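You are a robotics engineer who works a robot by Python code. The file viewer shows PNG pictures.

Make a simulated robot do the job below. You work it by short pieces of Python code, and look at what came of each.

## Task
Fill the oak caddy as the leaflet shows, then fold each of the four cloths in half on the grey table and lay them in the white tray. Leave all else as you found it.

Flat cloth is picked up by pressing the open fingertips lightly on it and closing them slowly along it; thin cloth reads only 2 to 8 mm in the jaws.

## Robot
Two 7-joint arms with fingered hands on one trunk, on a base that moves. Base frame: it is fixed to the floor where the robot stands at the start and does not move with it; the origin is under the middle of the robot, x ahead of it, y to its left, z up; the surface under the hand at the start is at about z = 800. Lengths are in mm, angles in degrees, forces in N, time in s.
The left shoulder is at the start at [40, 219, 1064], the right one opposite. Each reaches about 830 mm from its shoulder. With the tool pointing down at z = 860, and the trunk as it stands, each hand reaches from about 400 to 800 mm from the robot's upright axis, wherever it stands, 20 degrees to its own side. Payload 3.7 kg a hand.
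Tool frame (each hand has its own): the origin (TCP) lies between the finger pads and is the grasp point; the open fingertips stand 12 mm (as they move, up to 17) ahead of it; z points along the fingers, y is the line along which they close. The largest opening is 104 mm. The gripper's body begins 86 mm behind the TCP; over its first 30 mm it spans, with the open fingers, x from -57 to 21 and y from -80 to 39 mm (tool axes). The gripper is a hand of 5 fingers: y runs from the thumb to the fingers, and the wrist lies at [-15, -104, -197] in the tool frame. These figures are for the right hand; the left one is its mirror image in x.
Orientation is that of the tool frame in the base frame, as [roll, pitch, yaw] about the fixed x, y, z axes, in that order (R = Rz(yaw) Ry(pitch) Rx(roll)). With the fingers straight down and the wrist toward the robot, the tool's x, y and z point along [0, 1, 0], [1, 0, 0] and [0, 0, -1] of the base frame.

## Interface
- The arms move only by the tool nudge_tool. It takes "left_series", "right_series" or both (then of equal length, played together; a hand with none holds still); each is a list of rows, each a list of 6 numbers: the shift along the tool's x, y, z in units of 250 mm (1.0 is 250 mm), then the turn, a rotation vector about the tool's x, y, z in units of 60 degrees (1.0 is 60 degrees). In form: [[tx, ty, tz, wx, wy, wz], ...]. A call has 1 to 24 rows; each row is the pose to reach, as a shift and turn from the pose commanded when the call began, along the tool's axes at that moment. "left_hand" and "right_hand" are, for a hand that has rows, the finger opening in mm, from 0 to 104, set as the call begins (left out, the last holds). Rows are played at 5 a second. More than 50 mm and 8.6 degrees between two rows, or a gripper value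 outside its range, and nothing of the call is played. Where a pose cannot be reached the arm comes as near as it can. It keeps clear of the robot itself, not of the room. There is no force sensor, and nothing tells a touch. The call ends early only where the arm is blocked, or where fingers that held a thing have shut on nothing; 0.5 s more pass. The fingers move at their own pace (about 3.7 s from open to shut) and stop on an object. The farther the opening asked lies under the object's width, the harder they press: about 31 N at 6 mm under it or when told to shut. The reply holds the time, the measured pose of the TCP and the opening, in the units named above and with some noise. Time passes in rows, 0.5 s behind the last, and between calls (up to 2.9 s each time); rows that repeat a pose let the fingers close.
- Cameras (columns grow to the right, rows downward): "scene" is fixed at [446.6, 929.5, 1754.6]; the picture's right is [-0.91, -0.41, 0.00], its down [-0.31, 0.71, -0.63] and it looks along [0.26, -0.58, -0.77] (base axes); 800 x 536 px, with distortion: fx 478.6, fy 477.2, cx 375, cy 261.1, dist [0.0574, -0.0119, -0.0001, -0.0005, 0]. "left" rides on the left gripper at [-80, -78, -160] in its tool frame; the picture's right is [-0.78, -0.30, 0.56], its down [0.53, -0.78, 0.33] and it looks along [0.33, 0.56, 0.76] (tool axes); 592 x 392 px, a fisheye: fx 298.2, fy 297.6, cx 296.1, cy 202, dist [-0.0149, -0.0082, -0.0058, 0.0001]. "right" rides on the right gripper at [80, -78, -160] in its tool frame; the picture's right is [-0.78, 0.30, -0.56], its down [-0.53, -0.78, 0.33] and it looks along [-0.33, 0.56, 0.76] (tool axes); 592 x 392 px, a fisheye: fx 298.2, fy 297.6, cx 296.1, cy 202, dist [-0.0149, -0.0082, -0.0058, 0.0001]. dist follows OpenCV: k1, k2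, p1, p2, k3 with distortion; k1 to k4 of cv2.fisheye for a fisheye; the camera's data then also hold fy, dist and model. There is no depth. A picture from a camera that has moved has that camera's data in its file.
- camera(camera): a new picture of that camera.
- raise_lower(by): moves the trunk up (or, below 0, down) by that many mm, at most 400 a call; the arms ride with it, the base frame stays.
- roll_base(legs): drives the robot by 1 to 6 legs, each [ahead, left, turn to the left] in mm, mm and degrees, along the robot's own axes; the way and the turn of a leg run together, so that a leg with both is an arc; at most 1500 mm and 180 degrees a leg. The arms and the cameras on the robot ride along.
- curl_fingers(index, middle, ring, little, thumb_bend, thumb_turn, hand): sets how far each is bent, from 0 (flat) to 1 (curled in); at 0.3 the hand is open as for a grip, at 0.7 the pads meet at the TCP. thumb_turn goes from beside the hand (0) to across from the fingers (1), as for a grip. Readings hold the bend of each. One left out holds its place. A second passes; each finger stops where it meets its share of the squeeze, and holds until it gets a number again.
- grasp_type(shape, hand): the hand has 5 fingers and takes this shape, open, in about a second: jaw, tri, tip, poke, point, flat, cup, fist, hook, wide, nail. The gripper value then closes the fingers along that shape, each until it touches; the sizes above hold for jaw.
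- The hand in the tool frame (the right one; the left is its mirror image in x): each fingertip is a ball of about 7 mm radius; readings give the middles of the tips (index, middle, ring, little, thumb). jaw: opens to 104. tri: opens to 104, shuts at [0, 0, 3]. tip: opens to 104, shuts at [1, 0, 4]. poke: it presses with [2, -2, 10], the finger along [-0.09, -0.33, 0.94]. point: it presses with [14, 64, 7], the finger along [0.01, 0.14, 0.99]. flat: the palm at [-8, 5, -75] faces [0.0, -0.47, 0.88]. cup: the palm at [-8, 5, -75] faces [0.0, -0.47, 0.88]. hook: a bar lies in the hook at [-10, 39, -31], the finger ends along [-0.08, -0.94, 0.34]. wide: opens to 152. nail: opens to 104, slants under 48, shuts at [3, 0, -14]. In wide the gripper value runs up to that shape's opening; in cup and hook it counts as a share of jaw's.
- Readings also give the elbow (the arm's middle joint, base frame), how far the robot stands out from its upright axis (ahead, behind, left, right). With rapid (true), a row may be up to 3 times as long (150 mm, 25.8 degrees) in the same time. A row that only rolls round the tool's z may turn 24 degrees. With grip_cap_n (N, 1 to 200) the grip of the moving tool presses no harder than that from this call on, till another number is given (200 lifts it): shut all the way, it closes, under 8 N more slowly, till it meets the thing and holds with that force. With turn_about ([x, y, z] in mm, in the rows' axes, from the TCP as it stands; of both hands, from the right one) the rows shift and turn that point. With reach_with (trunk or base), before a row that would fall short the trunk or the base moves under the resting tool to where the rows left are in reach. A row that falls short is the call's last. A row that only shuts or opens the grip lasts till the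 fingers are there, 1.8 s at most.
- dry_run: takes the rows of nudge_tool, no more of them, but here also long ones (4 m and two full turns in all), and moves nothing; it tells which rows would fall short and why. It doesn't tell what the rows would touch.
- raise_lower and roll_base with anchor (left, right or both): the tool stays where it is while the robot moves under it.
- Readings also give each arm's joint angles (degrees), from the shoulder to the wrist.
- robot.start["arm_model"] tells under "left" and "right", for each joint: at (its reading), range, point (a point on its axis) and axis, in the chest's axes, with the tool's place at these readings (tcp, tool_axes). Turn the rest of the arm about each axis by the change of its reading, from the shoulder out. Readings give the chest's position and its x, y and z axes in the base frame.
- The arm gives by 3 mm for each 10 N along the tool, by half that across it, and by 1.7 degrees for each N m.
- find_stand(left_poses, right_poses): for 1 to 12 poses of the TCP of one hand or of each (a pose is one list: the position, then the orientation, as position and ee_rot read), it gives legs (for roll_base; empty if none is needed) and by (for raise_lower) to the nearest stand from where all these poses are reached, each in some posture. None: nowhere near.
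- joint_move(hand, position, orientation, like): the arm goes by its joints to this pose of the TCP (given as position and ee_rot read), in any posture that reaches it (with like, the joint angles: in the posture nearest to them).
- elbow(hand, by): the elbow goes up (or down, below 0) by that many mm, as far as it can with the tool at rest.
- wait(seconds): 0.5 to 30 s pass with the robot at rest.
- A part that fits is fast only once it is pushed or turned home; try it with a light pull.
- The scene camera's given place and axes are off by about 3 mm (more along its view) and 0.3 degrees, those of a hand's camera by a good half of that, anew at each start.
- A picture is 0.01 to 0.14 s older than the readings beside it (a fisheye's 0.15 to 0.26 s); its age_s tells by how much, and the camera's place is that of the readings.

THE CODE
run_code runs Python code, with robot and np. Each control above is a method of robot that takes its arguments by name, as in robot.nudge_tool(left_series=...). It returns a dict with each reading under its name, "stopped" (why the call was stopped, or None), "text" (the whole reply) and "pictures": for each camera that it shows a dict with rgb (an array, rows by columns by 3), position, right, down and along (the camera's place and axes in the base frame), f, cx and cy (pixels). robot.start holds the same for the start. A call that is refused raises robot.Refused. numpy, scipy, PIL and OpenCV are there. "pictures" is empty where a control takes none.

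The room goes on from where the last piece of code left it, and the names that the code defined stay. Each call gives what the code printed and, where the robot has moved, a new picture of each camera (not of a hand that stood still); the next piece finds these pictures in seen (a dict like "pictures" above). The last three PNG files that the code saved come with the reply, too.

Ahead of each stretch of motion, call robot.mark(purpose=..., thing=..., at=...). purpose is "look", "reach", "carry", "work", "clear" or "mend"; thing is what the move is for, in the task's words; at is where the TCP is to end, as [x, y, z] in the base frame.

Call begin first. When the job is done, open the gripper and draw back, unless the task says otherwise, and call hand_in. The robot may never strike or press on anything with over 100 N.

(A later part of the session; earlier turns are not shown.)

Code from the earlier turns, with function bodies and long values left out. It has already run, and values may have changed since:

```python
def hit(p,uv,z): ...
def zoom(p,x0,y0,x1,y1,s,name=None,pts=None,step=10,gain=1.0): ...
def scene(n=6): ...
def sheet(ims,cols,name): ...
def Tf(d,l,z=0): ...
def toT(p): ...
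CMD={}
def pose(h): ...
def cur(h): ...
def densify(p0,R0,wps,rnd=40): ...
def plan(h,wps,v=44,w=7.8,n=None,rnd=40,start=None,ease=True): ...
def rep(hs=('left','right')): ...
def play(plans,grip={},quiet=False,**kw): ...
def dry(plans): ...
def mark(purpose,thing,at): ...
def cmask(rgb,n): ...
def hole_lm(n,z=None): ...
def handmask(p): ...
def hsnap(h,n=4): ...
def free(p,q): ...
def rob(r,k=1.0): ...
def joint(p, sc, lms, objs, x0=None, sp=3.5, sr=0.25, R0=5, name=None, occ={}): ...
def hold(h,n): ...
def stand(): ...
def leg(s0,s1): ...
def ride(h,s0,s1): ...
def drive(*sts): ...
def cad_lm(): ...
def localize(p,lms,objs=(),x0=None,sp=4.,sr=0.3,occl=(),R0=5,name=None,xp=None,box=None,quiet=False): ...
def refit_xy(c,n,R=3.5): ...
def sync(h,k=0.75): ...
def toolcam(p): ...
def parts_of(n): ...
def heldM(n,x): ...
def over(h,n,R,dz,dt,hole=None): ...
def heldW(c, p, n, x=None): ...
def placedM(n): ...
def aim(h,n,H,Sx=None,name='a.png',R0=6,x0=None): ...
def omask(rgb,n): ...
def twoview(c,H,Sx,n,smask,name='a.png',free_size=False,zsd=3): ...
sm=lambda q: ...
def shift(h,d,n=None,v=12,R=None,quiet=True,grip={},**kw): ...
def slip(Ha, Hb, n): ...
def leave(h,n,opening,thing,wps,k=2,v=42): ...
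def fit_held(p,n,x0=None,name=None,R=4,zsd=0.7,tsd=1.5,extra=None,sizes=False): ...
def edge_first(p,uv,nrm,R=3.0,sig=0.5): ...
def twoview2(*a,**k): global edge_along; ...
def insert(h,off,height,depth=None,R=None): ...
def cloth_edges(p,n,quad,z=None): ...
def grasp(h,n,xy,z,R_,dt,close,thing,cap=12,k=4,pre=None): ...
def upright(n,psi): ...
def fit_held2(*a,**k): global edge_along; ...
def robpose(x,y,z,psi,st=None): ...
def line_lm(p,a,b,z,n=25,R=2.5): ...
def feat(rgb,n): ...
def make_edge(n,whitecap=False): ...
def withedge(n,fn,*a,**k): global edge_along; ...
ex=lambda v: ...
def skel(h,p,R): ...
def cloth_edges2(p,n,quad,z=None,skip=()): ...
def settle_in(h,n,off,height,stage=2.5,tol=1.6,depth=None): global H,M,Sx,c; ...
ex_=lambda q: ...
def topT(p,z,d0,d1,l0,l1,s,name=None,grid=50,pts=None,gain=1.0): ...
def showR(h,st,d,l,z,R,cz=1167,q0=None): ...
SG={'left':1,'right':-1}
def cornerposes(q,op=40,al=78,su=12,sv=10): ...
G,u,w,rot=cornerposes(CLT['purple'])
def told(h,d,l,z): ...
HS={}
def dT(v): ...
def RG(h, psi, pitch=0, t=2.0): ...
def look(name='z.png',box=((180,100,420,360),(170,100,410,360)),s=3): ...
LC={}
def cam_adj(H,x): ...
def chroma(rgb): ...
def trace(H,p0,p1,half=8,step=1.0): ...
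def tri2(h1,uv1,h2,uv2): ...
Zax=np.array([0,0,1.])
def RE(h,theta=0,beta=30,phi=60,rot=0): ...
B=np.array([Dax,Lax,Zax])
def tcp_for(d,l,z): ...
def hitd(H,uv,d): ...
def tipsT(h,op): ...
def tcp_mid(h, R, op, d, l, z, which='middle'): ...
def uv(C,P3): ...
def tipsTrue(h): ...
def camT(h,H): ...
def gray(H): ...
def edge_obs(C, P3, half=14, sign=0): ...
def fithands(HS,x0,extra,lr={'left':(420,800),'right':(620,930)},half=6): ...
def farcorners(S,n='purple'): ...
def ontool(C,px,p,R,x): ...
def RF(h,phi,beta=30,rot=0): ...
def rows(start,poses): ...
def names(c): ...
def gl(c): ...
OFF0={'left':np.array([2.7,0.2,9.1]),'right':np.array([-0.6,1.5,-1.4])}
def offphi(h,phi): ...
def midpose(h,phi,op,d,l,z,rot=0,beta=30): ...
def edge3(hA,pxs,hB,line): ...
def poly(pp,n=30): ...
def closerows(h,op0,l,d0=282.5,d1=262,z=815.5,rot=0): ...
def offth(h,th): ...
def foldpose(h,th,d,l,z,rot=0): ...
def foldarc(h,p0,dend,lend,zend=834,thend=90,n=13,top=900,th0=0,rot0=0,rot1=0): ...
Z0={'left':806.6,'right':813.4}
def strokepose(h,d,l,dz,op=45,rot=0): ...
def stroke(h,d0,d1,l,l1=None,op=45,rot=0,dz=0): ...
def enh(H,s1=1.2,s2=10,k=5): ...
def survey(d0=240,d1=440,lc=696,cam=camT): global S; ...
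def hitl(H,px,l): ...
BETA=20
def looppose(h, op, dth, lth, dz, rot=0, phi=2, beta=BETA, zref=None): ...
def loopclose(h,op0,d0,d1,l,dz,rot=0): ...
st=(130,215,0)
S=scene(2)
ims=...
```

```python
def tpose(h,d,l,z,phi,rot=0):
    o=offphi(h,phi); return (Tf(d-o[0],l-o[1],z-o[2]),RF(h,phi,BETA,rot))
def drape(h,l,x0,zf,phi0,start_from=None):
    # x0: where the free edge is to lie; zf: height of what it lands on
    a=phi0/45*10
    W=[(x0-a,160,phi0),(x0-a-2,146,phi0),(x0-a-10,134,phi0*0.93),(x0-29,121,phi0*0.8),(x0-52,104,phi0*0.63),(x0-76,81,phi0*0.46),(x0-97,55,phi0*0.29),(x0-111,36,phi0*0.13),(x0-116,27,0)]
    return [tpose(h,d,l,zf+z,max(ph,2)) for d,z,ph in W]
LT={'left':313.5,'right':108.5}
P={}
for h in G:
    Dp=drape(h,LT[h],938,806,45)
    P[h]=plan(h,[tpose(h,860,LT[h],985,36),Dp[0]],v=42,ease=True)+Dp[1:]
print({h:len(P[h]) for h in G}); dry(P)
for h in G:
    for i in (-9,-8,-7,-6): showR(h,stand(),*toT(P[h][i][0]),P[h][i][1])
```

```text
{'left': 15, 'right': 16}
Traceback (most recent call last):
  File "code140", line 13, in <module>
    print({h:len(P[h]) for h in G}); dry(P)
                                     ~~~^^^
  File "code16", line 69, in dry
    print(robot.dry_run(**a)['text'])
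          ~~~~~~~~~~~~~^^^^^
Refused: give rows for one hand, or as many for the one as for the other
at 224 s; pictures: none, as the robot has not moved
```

```python
def plan2(W,**kw):
    n=max(len(plan(h,W[h],**kw)) for h in W); return {h:plan(h,W[h],n=n,**kw) for h in W}
DP={h:drape(h,LT[h],938,806,45) for h in G}
P=plan2({h:[tpose(h,860,LT[h],985,36),DP[h][0]] for h in G},v=44)
P={h:P[h]+DP[h][1:] for h in G}
print(np.round([toT(p) for p,R in P['right']]).tolist()); dry(P)
for h in G:
    for i in (-9,-8,-7,-6): showR(h,stand(),*toT(P[h][i][0]),P[h][i][1])
```

```text
[[711.0, 105.0, 987.0], [754.0, 105.0, 985.0], [796.0, 105.0, 983.0], [838.0, 104.0, 981.0], [880.0, 104.0, 974.0], [915.0, 104.0, 964.0], [927.0, 104.0, 960.0], [925.0, 104.0, 946.0], [917.0, 104.0, 935.0], [908.0, 104.0, 923.0], [885.0, 105.0, 907.0], [862.0, 105.0, 885.0], [841.0, 106.0, 860.0], [827.0, 107.0, 842.0], [823.0, 107.0, 834.0]]
every row is in reach
left fingertips at the last pose, as now bent (base frame): [[871.0, 97.0, 822.0], [877.0, 113.0, 824.0], [886.0, 129.0, 826.0], [895.0, 139.0, 839.0], [864.0, 109.0, 825.0]]
right fingertips at the last pose, as now bent (base frame): [[828.0, -89.0, 829.0], [836.0, -106.0, 831.0], [828.0, -123.0, 834.0], [831.0, -138.0, 846.0], [821.0, -99.0, 832.0]]
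 l (801,95) err 0 0 mg 36 [ 68.  14. -66.  40.  22.  -4.  41.] elb [ 331.  277. -108.] wr [ 607.  182. -144.] cam [ 617.   77. 1016.]
 l (799,95) err 0 0 mg 35 [ 66.  13. -64.  39.  18.  -2.  43.] elb [ 329.  273. -116.] wr [ 605.  182. -158.] cam [ 615.   77. 1002.]
 l (792,95) err 0 0 mg 37 [ 67.  15. -68.  41.  24.  -6.  40.] elb [ 328.  280. -114.] wr [ 601.  180. -158.] cam [610.  76. 999.]
 l (783,95) err 0 0 mg 38 [ 69.  16. -74.  42.  40. -11.  30.] elb [ 332.  285. -103.] wr [ 601.  177. -150.] cam [ 609.   73. 1003.]
 r (806,-113) err 0 0 mg 35 [ 71.  16. -74.  38.  -1.  -1.  72.] elb [ 334. -287.  -95.] wr [ 611. -202. -141.] cam [ 621.  -97. 1018.]
 r (804,-113) err 0 0 mg 34 [ 69.  15. -70.  37.  -7.  -0.  73.] elb [ 331. -283. -106.] wr [ 609. -202. -155.] cam [ 619.  -97. 1004.]
 r (796,-113) err 0 0 mg 36 [ 71.  17. -78.  39.   3.  -3.  71.] elb [ 332. -292.  -97.] wr [ 605. -200. -155.] cam [ 615.  -96. 1002.]
 r (788,-112) err 0 0 mg 38 [ 76.  17. -93.  41.  29.  -5.  59.] elb [ 339. -296.  -73.] wr [ 605. -197. -146.] cam [ 613.  -92. 1006.]
at 225 s; pictures: scene
```

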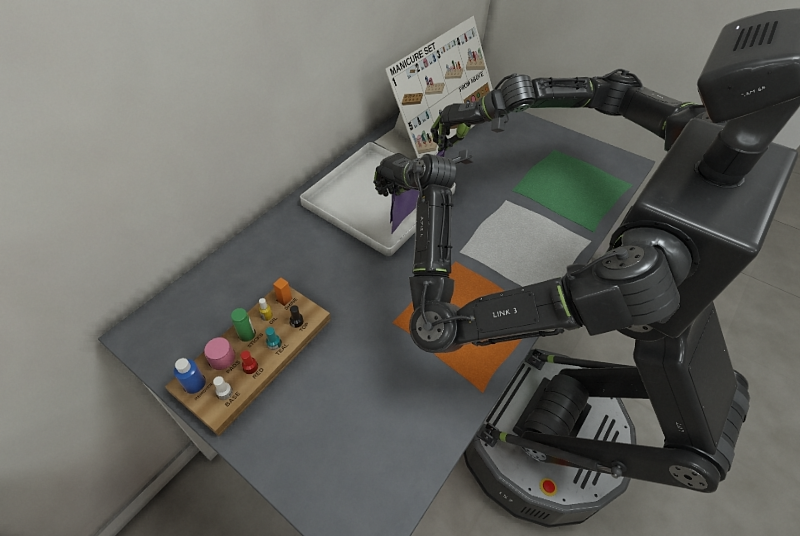

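```python
mark('carry','purple cloth',P['right'][-1][0])
play(P)
OFF=dict(OFF0)
for h in G: hsnap(h,1); HS[h]=hsnap(h,4); LC[h]=camT(h,HS[h])
def traytop(z=809,d0=780,d1=990,name='top.png',g=1.3):
    sheet([topT(LC['left'],z,d0,d1,195,385,3.7,None,grid=25,gain=g),topT(LC['right'],z,d0,d1,37,227,3.7,None,grid=25,gain=g)],2,name)
traytop()
```

```text
t 228.1 rows 15
left T [819.5 313.3 826.9] W [871.1 104.2 826.9] psi -19.7 lean 2.2 grip 0.0 q [63, 11, -57, 46, 47, -50, 9]
right T [823.1 107.4 833.8] W [824.5 -96.4 833.8] psi 19.9 lean 1.9 grip 0.0 q [77, 15, -93, 44, 75, -38, 16]
at 228 s; pictures: scene, right, left, top.png
```

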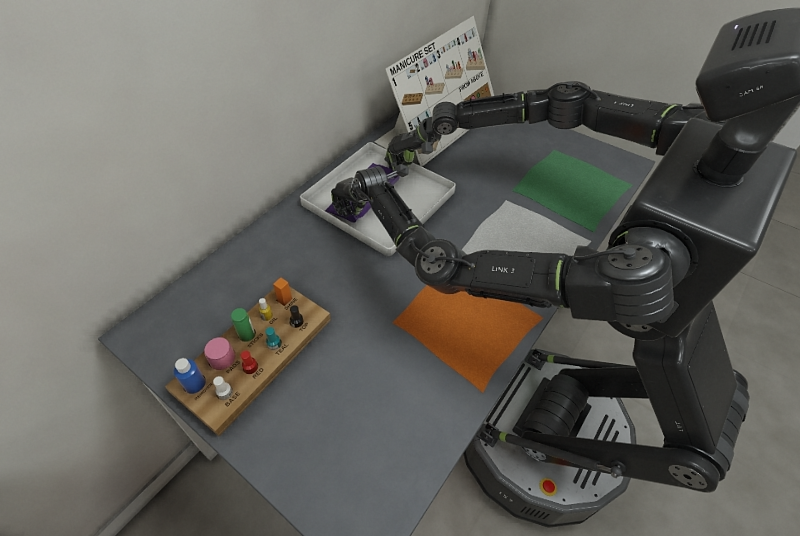

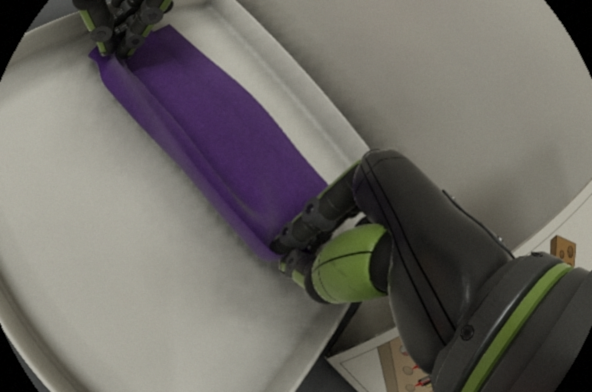

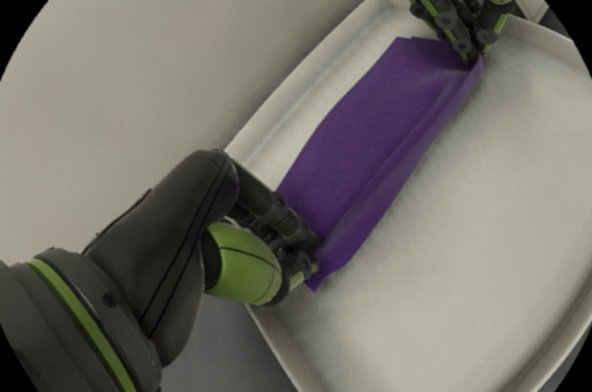

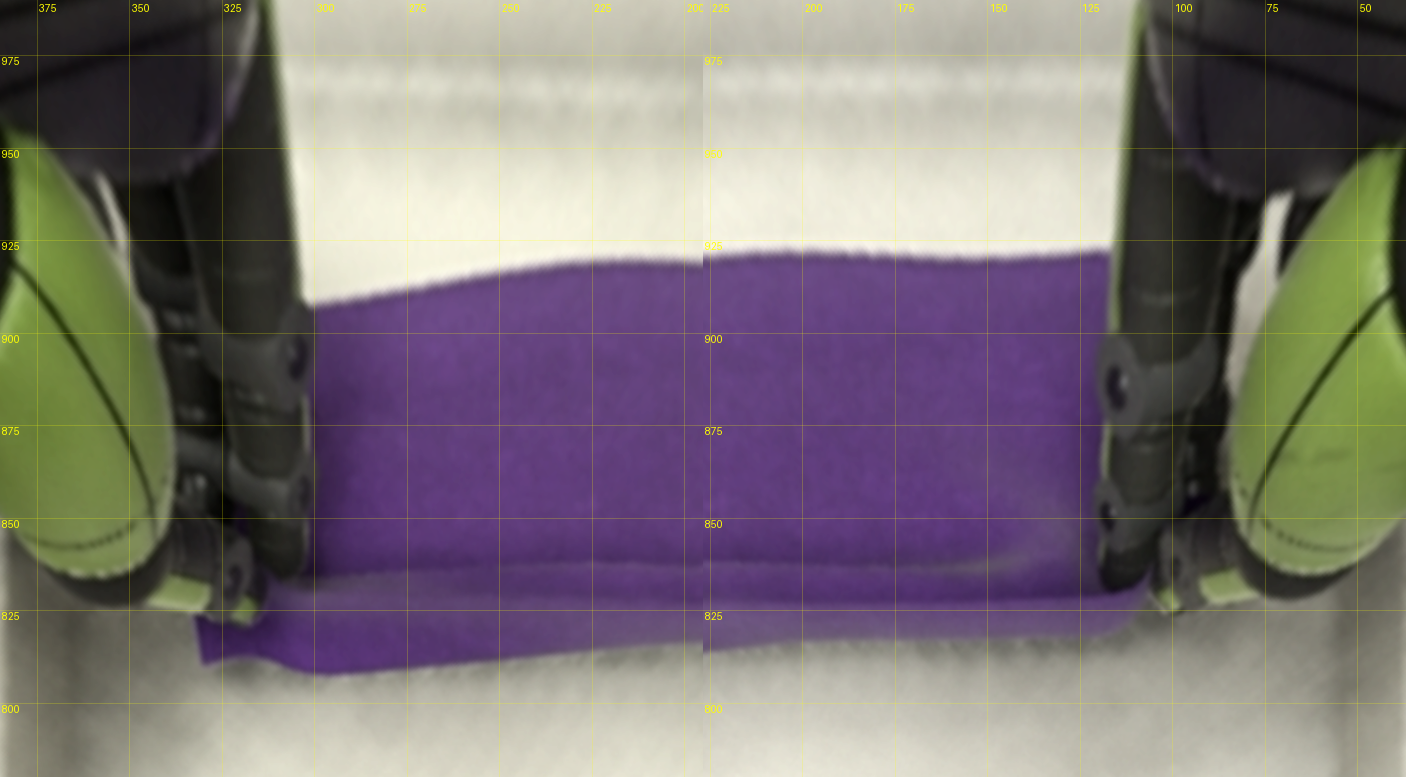

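```python
P={}
for h in G:
    p,R=cur(h); y=R[:,1]
    P[h]=[(p+y*a+Zax*b,R) for a,b in ((1,0),(2.5,0),(4,2),(5,10),(5,26),(2,48),(-6,66))]
mark('clear','purple cloth',P['right'][-1][0])
play(P,{'left':30,'right':30})
for h in G: hsnap(h,1); HS[h]=hsnap(h,6); LC[h]=camT(h,HS[h])
traytop(g=1.5)
def trayenh(z=809,d0=780,d1=990,name='z.png'):
    sheet([topT(enh(LC['left'],0.8,3,14),z,d0,d1,195,385,3.7,None,grid=25),topT(enh(LC['right'],0.8,3,14),z,d0,d1,37,227,3.7,None,grid=25)],2,name)
trayenh()
```

```text
t 230.5 rows 7
left T [812.  316.3 892.8] W [864.6 109.  892.8] psi -19.7 lean 2.3 grip 32.4 q [66, 16, -55, 56, 46, -60, 13]
right T [817.2 104.9 900. ] W [818.1 -97.3 900. ] psi 19.9 lean 2.1 grip 32.4 q [84, 20, -94, 55, 75, -44, 21]
at 231 s; pictures: scene, right, left, top.png, z.png
```

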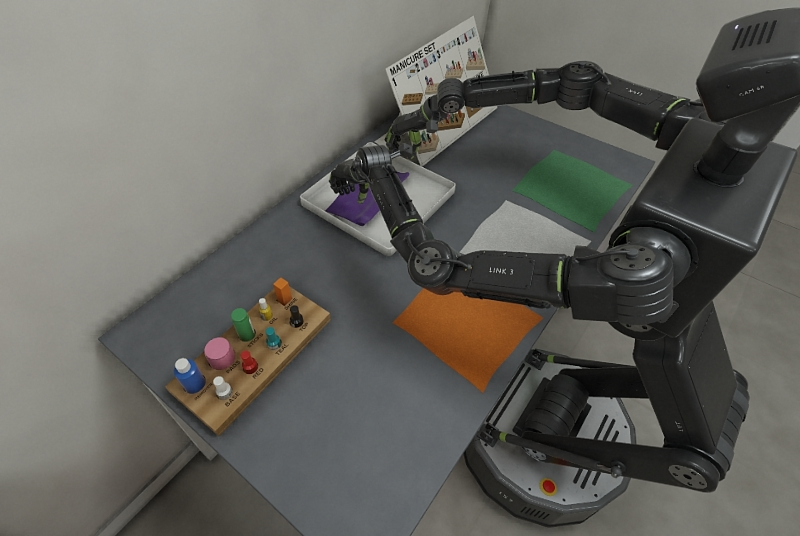

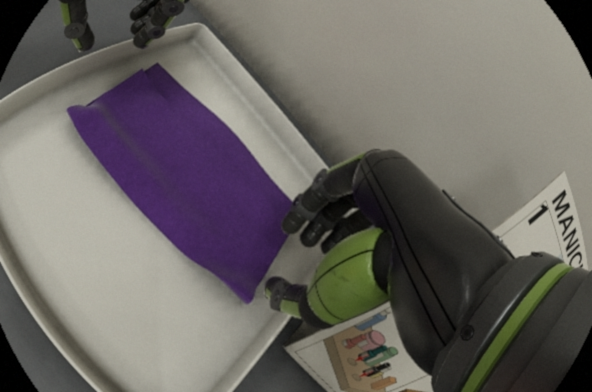

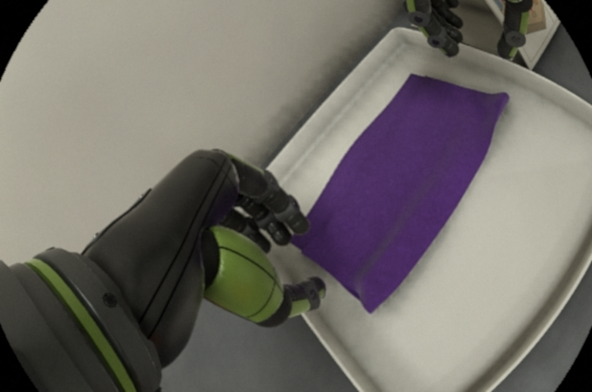

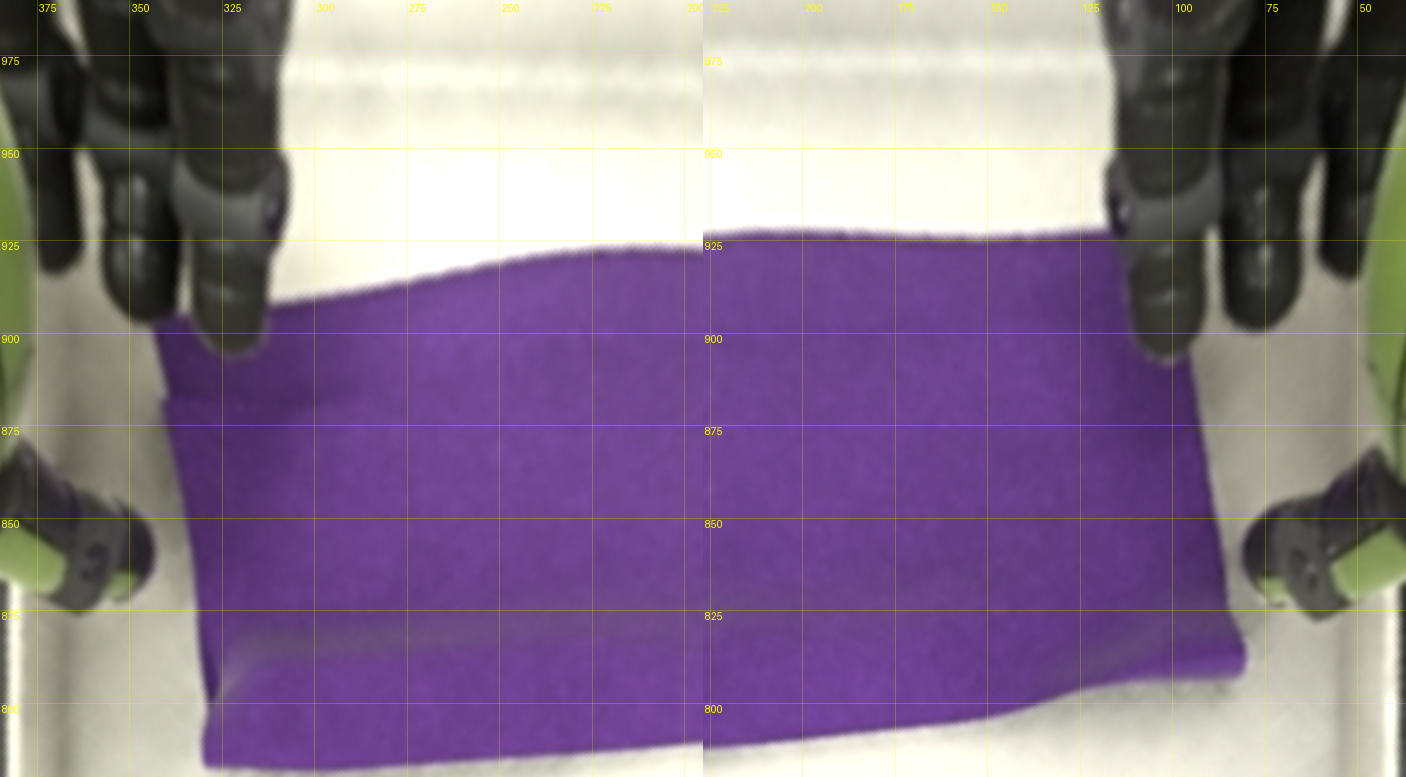

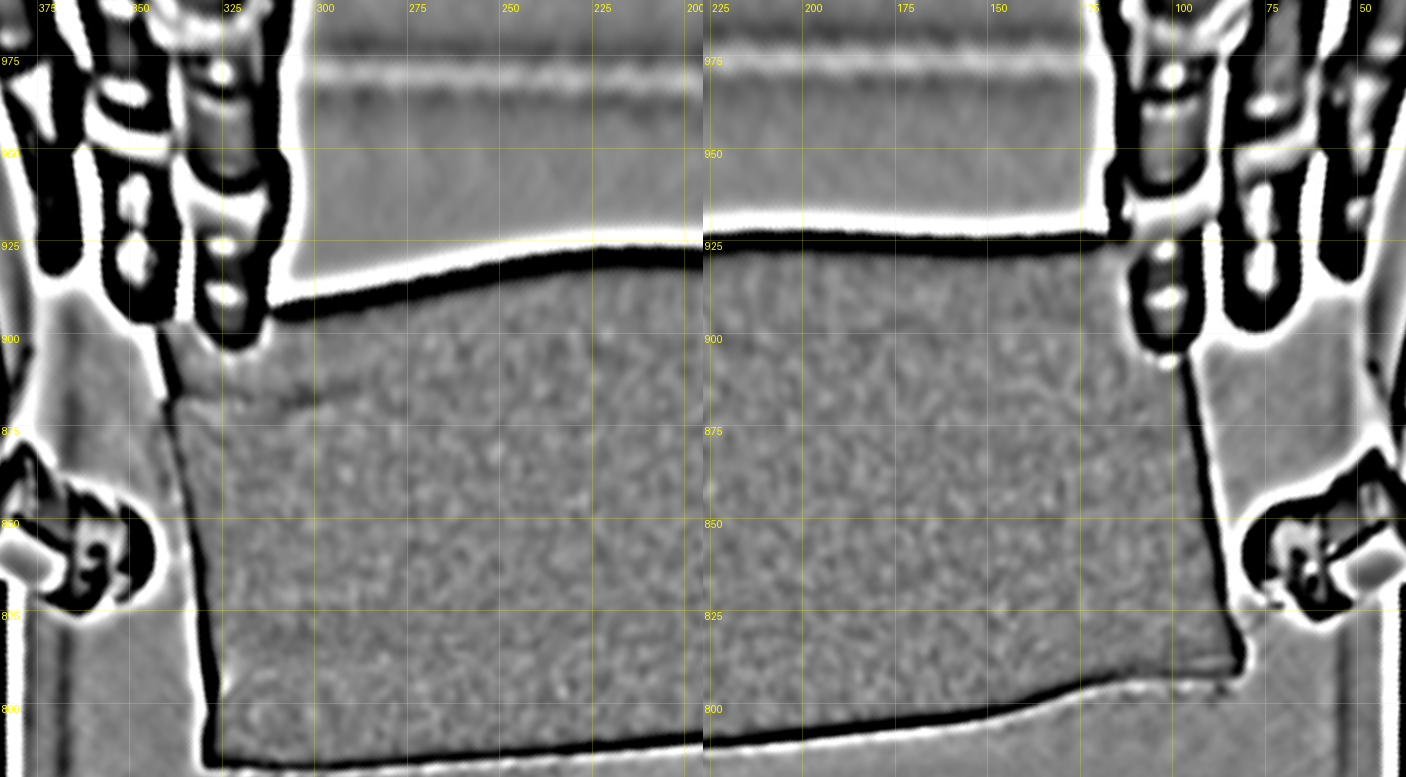

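```python
print(np.round(toT(hit(LC['left'],(413,74),808))),np.round(toT(hit(LC['left'],(427,75.5),812))),np.round(toT(hit(LC['right'],(157,64),808))),np.round(toT(hit(LC['right'],(141,69),812))))
def spose(h,d,l,dz,op=32,rot=0):
    p,R=midpose(h,0,op,d,l,810,rot,beta=BETA); p[2]=Z0[h]+dz; return (p,R)
def fwdstroke(h,d0,l0,d1,l1,dz,op=32,rot=0):
    n=max(3,int(np.ceil(abs(d1-d0)/9))); fs=[0.5*(i/n)+0.5*(0.5-0.5*np.cos(np.pi*i/n)) for i in range(n+1)]
    return [spose(h,d0,l0,dz+14,op,rot),spose(h,d0,l0,dz+4,op,rot)]+[spose(h,d0+(d1-d0)*f,l0+(l1-l0)*f,dz,op,rot) for f in fs]+[spose(h,d1,l1,dz+7,op,rot),spose(h,d1-2,l1,dz+26,op,rot)]
SK={'left':(864,316,890,318),'right':(890,122,914,124)}
P={}
for h in G:
    a=fwdstroke(h,*SK[h],4.3)
    P[h]=plan(h,[spose(h,SK[h][0]-3,SK[h][1],36)],n=3,ease=False)+a+[spose(h,SK[h][2]-22,SK[h][3],62),spose(h,SK[h][2]-55,SK[h][3],84)]
dry(P)
mark('work','purple cloth',P['right'][-4][0])
play(P)
for h in G: hsnap(h,1); HS[h]=hsnap(h,6); LC[h]=camT(h,HS[h])
traytop(g=1.5); trayenh()
```

```text
[921. 104. 808.] [900. 102. 812.] [905. 342. 808.] [880. 340. 812.]
left hand would fall short: row 8, 9, 10, 11 (row 8: the arm is stretched; short by 13.0 mm and 0.0 degrees; another posture of the arm reaches the last pose; with reach_with the robot looks for a place from which the rows are in reach)
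right hand would fall short: row 3, 4, 5, 6, 7, 8, 9, 10, 11, 12 (row 3: the arm is stretched; short by 15.0 mm and 0.0 degrees; another posture of the arm reaches the last pose; with reach_with the robot looks for a place from which the rows are in reach)
left fingertips at the last pose, as now bent (base frame): [[874.0, 93.0, 887.0], [883.0, 107.0, 887.0], [893.0, 121.0, 890.0], [904.0, 132.0, 903.0], [839.0, 124.0, 889.0]]
right fingertips at the last pose, as now bent (base frame): [[863.0, -74.0, 894.0], [863.0, -91.0, 893.0], [866.0, -107.0, 896.0], [870.0, -122.0, 910.0], [817.0, -84.0, 894.0]]
  ! left off by [ 25.3  -6.6 -47.2] 0.3 deg
  ! right off by [ 19.6  -9.3 -37.8] 0.5 deg
t 231.8 rows 13
left T [833.  315.1 843.4] W [884.7 102.7 843.4] psi -20.1 lean 0.3 grip 32.4 q [67, 7, -54, 36, 50, -52, 2]
right T [855.5 120.7 859.6] W [859.1 -91.3 859.6] psi 20.1 lean 0.5 grip 32.4 q [79, -2, -86, 9, 92, -42, -12]
at 232 s; pictures: scene, right, left, top.png, z.png
```

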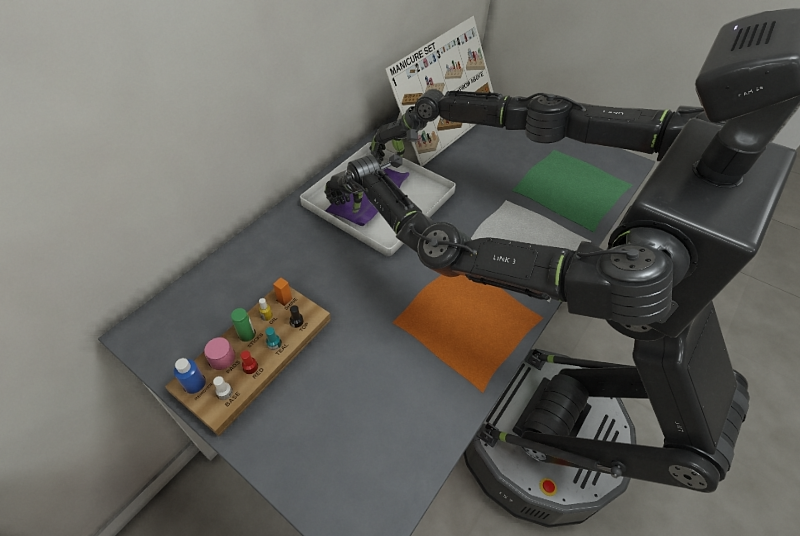

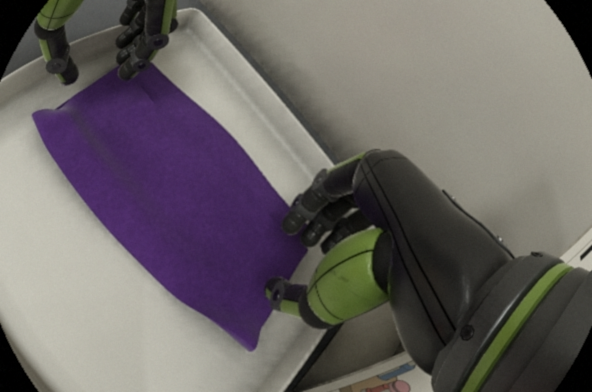

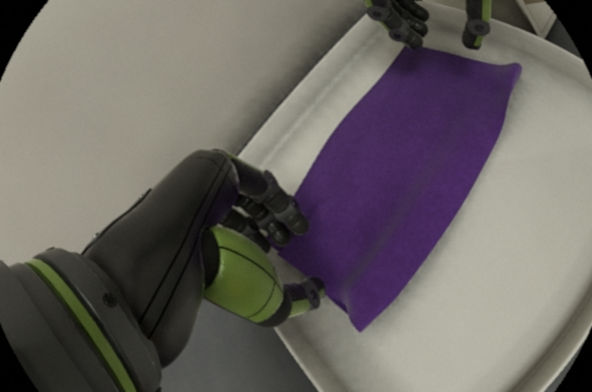

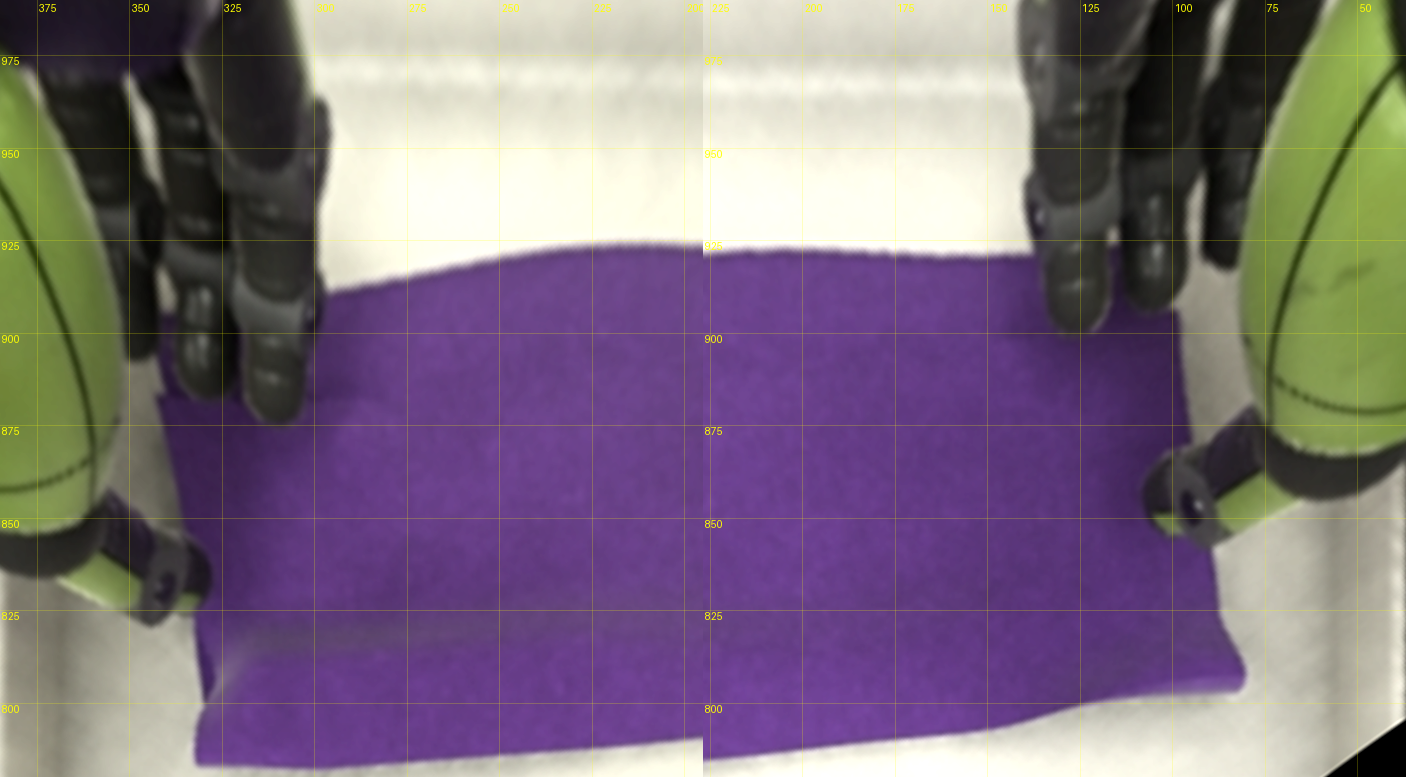

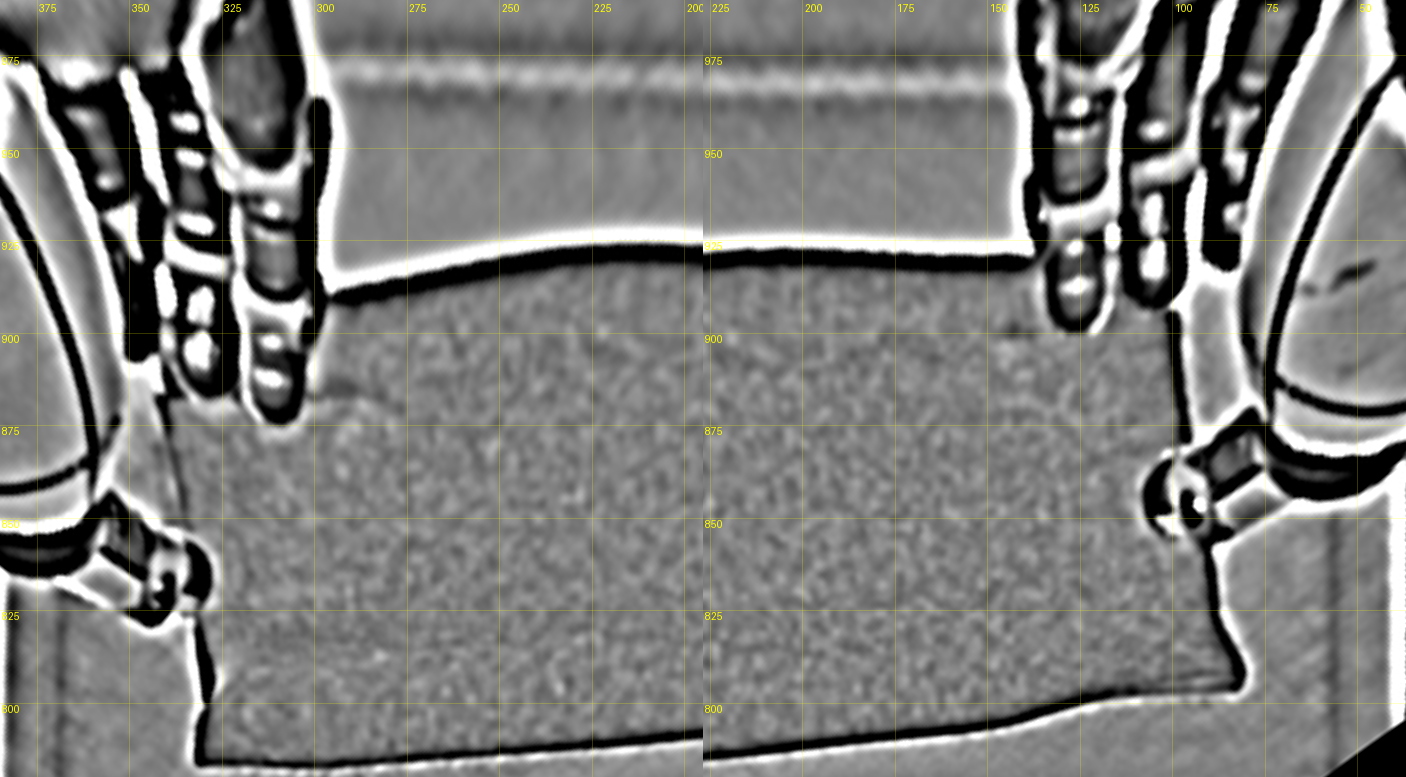

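```python
CMD.clear()
def dryok(P,quiet=False):
    a={}
    for h,v in P.items():
        idx=np.unique(np.linspace(0,len(v)-1,min(24,len(v))).round().astype(int)); a[h+'_series']=rows(cur(h),[v[i] for i in idx])
    t=robot.dry_run(**a)['text']; ok=t.startswith('every row is in reach')
    if not ok or not quiet: print(t.split('left fingertips')[0])
    return ok
def go(P,grip={},**kw):
    assert dryok(P,True),'dry run failed'
    return play(P,grip,**kw)
def spose(h,d,l,dz,op=32,rot=0,beta=35):
    p,R=midpose(h,0,op,d,l,810,rot,beta=beta); p[2]=Z0[h]+dz; return (p,R)
SK={'left':(834,323,860,326),'right':(842,100,863,102)}
P={}
for h in G:
    a=fwdstroke(h,*SK[h],4.3)
    P[h]=plan(h,[spose(h,SK[h][0]+2,SK[h][1],32)],n=3,ease=False)+a+[spose(h,SK[h][2]-22,SK[h][3],62),spose(h,SK[h][2]-55,SK[h][3],84)]
    print(np.round(toT(a[-3][0]+a[-3][1]@np.array([42*SG[h],25,-12])+B.T@OFF0[h])))
mark('work','purple cloth',P['right'][-5][0])
go(P)
for h in G: hsnap(h,1); HS[h]=hsnap(h,6); LC[h]=camT(h,HS[h])
traytop(g=1.5,d0=770,d1=970); trayenh(d0=770,d1=970)
```

```text
[879. 350. 829.]
[882.  78. 828.]
left hand would fall short: row 9 (row 9: the arm is stretched; short by 3.0 mm and 0.0 degrees; another posture of the arm reaches the last pose; with reach_with the robot looks for a place from which the rows are in reach)
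right hand would fall short: row 9, 10 (row 9: the arm is stretched; short by 6.0 mm and 0.0 degrees; another posture of the arm reaches the last pose; with reach_with the robot looks for a place from which the rows are in reach)

Traceback (most recent call last):
  File "code145", line 21, in <module>
    go(P)
    ~~^^^
  File "code145", line 10, in go
    assert dryok(P,True),'dry run failed'
           ~~~~~^^^^^^^^
AssertionError: dry run failed
at 232 s; pictures: scene
```

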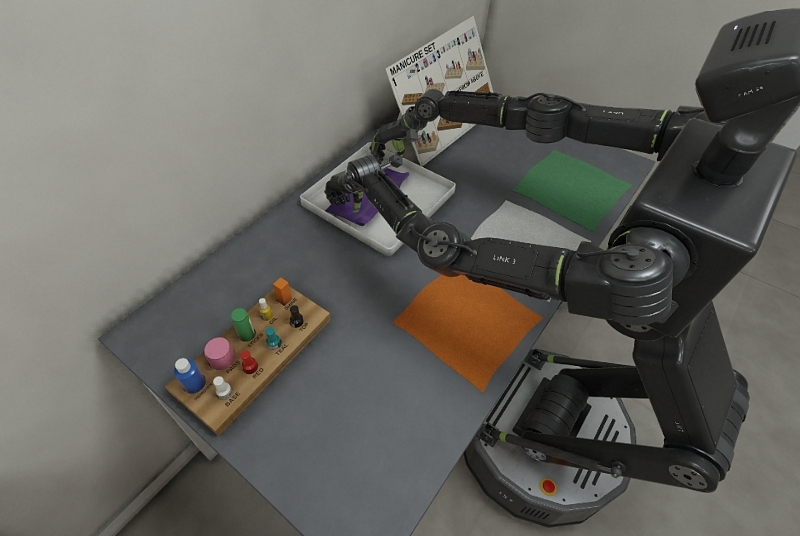

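```python
def spose(h,d,l,dz,op=32,rot=0,beta=30,phi=3):
    p,R=midpose(h,phi,op,d,l,810,rot,beta=beta); m=tipsT(h,op)['middle']
    p[2]=Z0[h]+dz-m[2]-(R@m)[2]; return (p,R)
P={}
for h in G:
    a=fwdstroke(h,*SK[h],4.3)
    P[h]=plan(h,[spose(h,SK[h][0]+2,SK[h][1],32)],n=3,ease=False)+a+[spose(h,SK[h][2]-22,SK[h][3],62),spose(h,SK[h][2]-55,SK[h][3],84)]
    print(np.round(toT(a[-3][0]),1))
mark('work','purple cloth',P['right'][-5][0])
go(P)
for h in G: hsnap(h,1); HS[h]=hsnap(h,6); LC[h]=camT(h,HS[h])
traytop(g=1.5,d0=770,d1=970); trayenh(d0=770,d1=970)
```

```text
[831.5 327.8 809.7]
[837.9  98.2 816.5]
t 235.1 rows 13
left T [775.4 327.4 889.3] W [831.8 128.6 889.3] psi -29.6 lean 2.8 grip 28.8 q [62, 23, -55, 68, 54, -60, 5]
right T [781.   96.9 896.7] W [781.1 -96.3 896.7] psi 29.8 lean 2.8 grip 32.1 q [83, 28, -94, 67, 78, -42, 13]
at 235 s; pictures: scene, right, left, top.png, z.png
```

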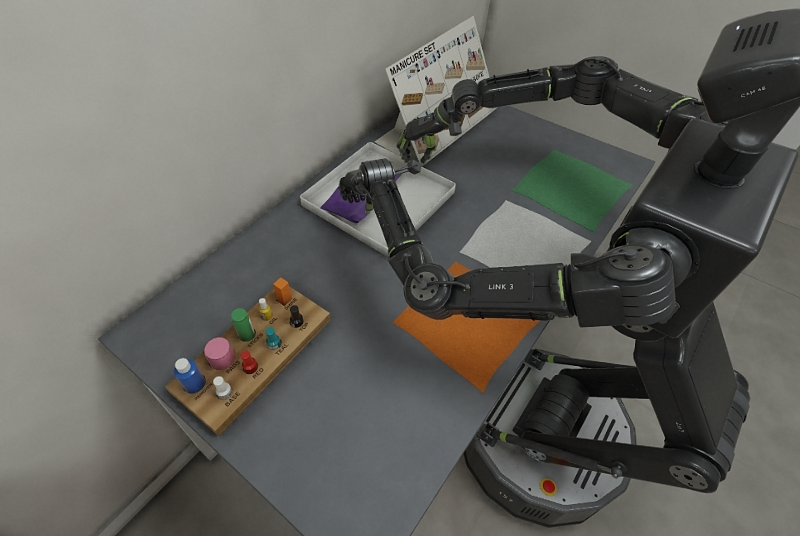

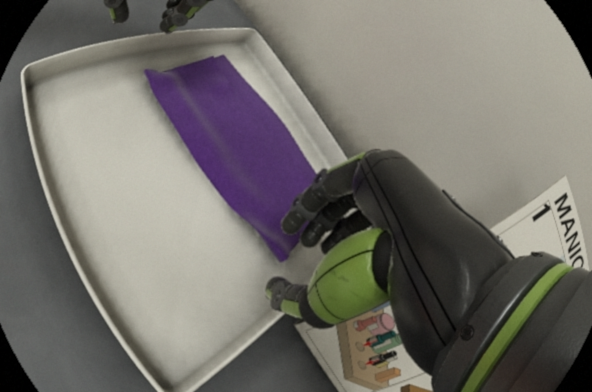

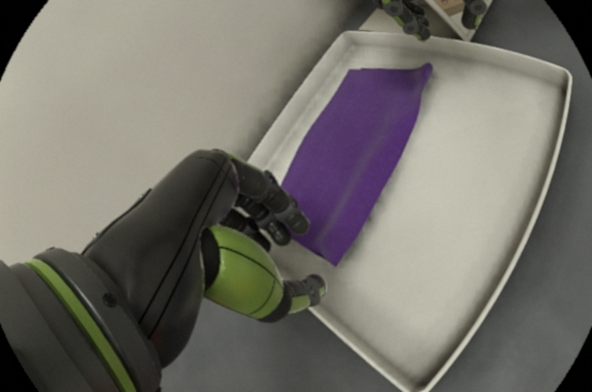

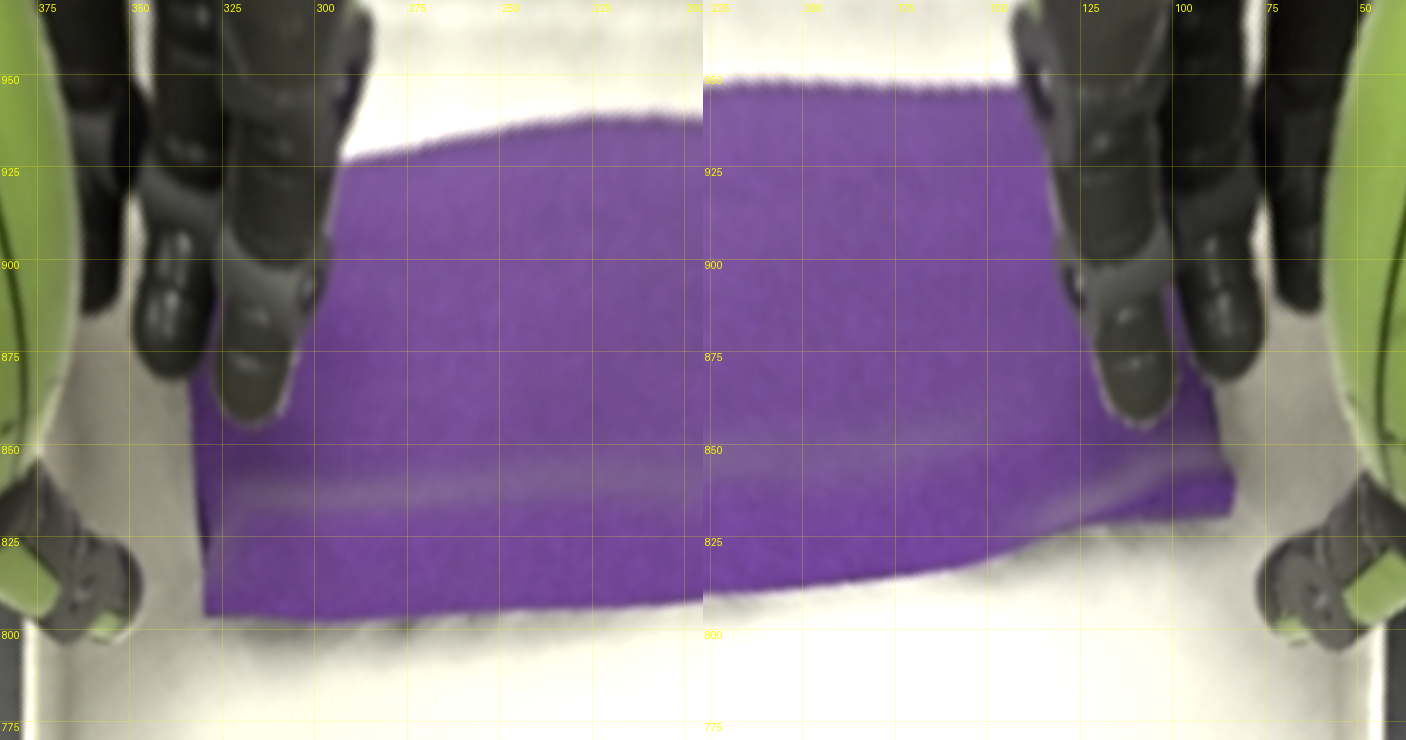

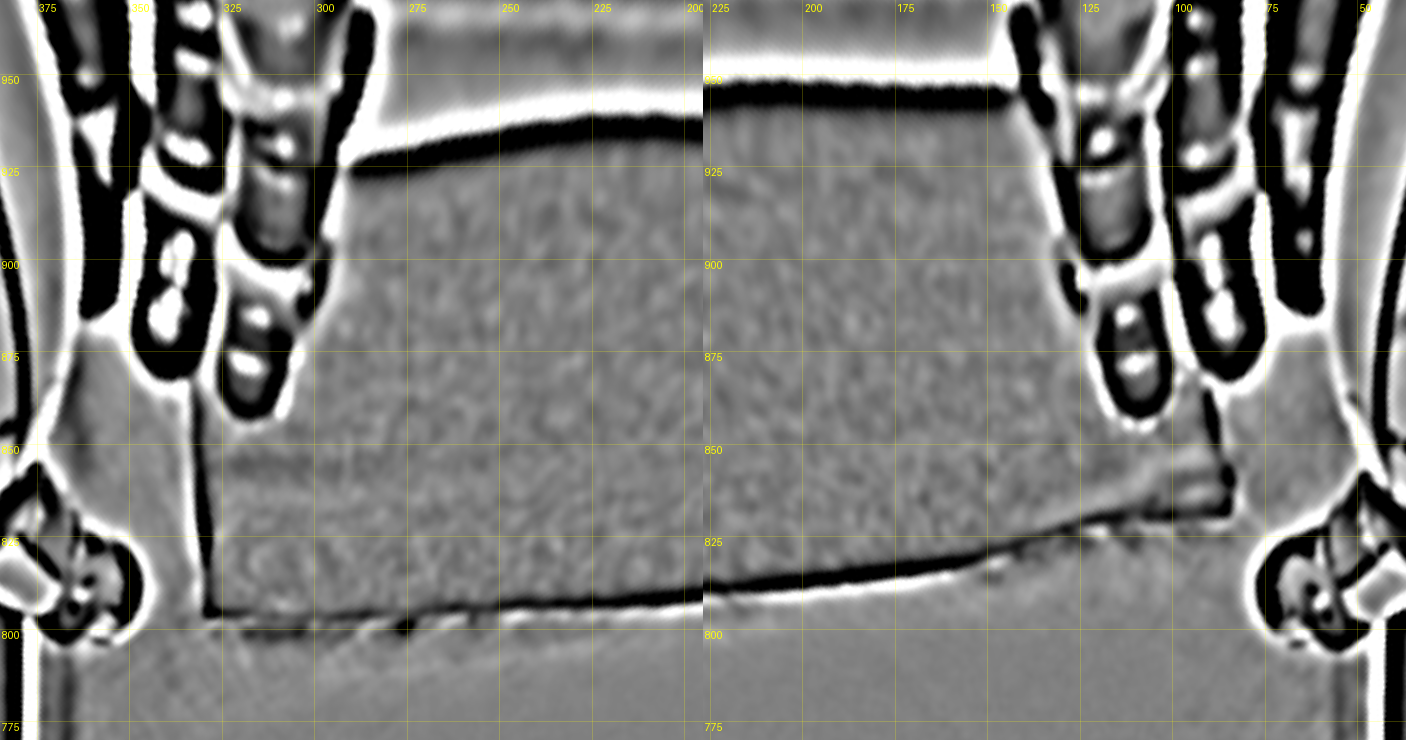

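```python
print(np.round(toT(hit(LC['left'],(349,70),808))),np.round(toT(hit(LC['left'],(360,68),812))),np.round(toT(hit(LC['right'],(222,55),808))),np.round(toT(hit(LC['right'],(212,57),812))))
def thpose(h,d,l,z,phi=24,op=31,beta=BETA):
    R=RF(h,phi,beta); o=offphi(h,phi); return (Tf(d-o[0],l-o[1],z-o[2])-R@tipsT(h,op)['thumb'],R)
TS={'left':(852,306),'right':(864,128)}
P=plan2({h:[thpose(h,TS[h][0]-4,TS[h][1],846)] for h in G},ease=False)
for h in G: P[h]+=[thpose(h,*TS[h],z) for z in (828,818,812)]
Q={h:P[h]+[thpose(h,TS[h][0]+55,TS[h][1],812)] for h in G}
assert dryok(Q)
mark('mend','purple cloth',P['right'][-1][0])
go(P)
for h in G: print(h,'lag',np.round(B@(pose(h)[0]-cur(h)[0]),1))
```

```text
[940. 112. 808.] [920. 109. 812.] [925. 344. 808.] [903. 339. 812.]
left hand would fall short: row 7 (row 7: the arm is stretched; short by 31.0 mm and 0.0 degrees; the last pose is in reach with the trunk moved by -100.0 mm; with reach_with the robot looks for a place from which the rows are in reach)
right hand would fall short: row 7 (row 7: the arm is stretched; short by 52.0 mm and 0.0 degrees; no clear posture reaches the last pose from here; it does with the base 100.0 mm ahead and 0.0 to the left; with reach_with the robot looks for a place from which the rows are in reach)

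Traceback (most recent call last):
  File "code147", line 8, in <module>
    assert dryok(Q)
           ~~~~~^^^
AssertionError
at 235 s; pictures: scene
```

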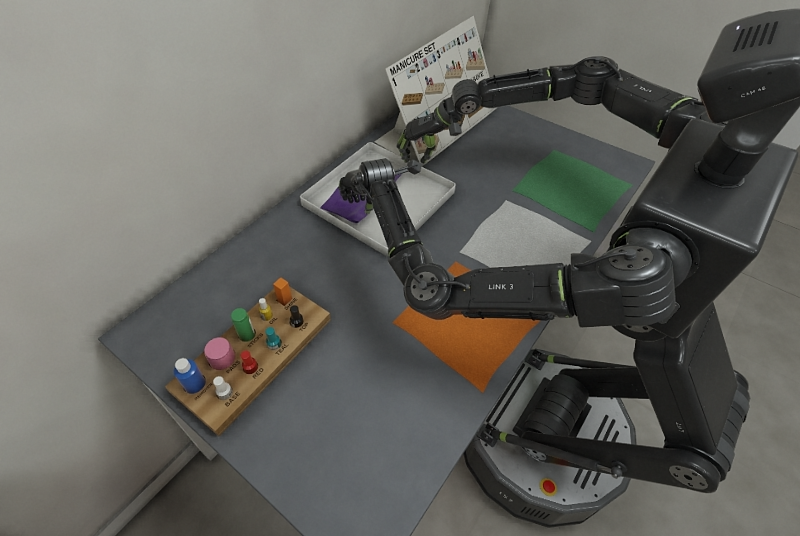

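```python
SK={'left':(858,322),'right':(864,106)}
P=plan2({h:[spose(h,SK[h][0]-4,SK[h][1],40)] for h in G},ease=False)
for h in G:
    d,l=SK[h]; s=30 if h=='left' else 38
    P[h]+=[spose(h,d,l,z) for z in (19,9,5.3)]+[spose(h,d-s*f,l-2*f,5.3) for f in (0.15,0.45,0.8,1)]
mark('mend','purple cloth',P['right'][-1][0])
go(P)
for h in G: print(h,'lag',np.round(B@(pose(h)[0]-cur(h)[0]),1))
for h in G: hsnap(h,1); HS[h]=hsnap(h,4); LC[h]=camT(h,HS[h])
traytop(g=1.5,d0=750,d1=950)
```

```text
! right off by [-1.9 -0.8  1.5] 0.5 deg
t 237.4 rows 9
left T [798.4 321.  810.7] W [852.5 116.8 810.7] psi -29.8 lean 2.7 grip 24.6 q [59, 15, -55, 50, 54, -49, -5]
right T [799.3  99.  819. ] W [799.3 -98.7 819. ] psi 29.8 lean 3.3 grip 21.0 q [75, 22, -94, 52, 82, -34, 3]
left lag [-1.1 -0.9  0. ]
right lag [-1.6 -1.2  1.5]
at 238 s; pictures: scene, right, left, top.png
```

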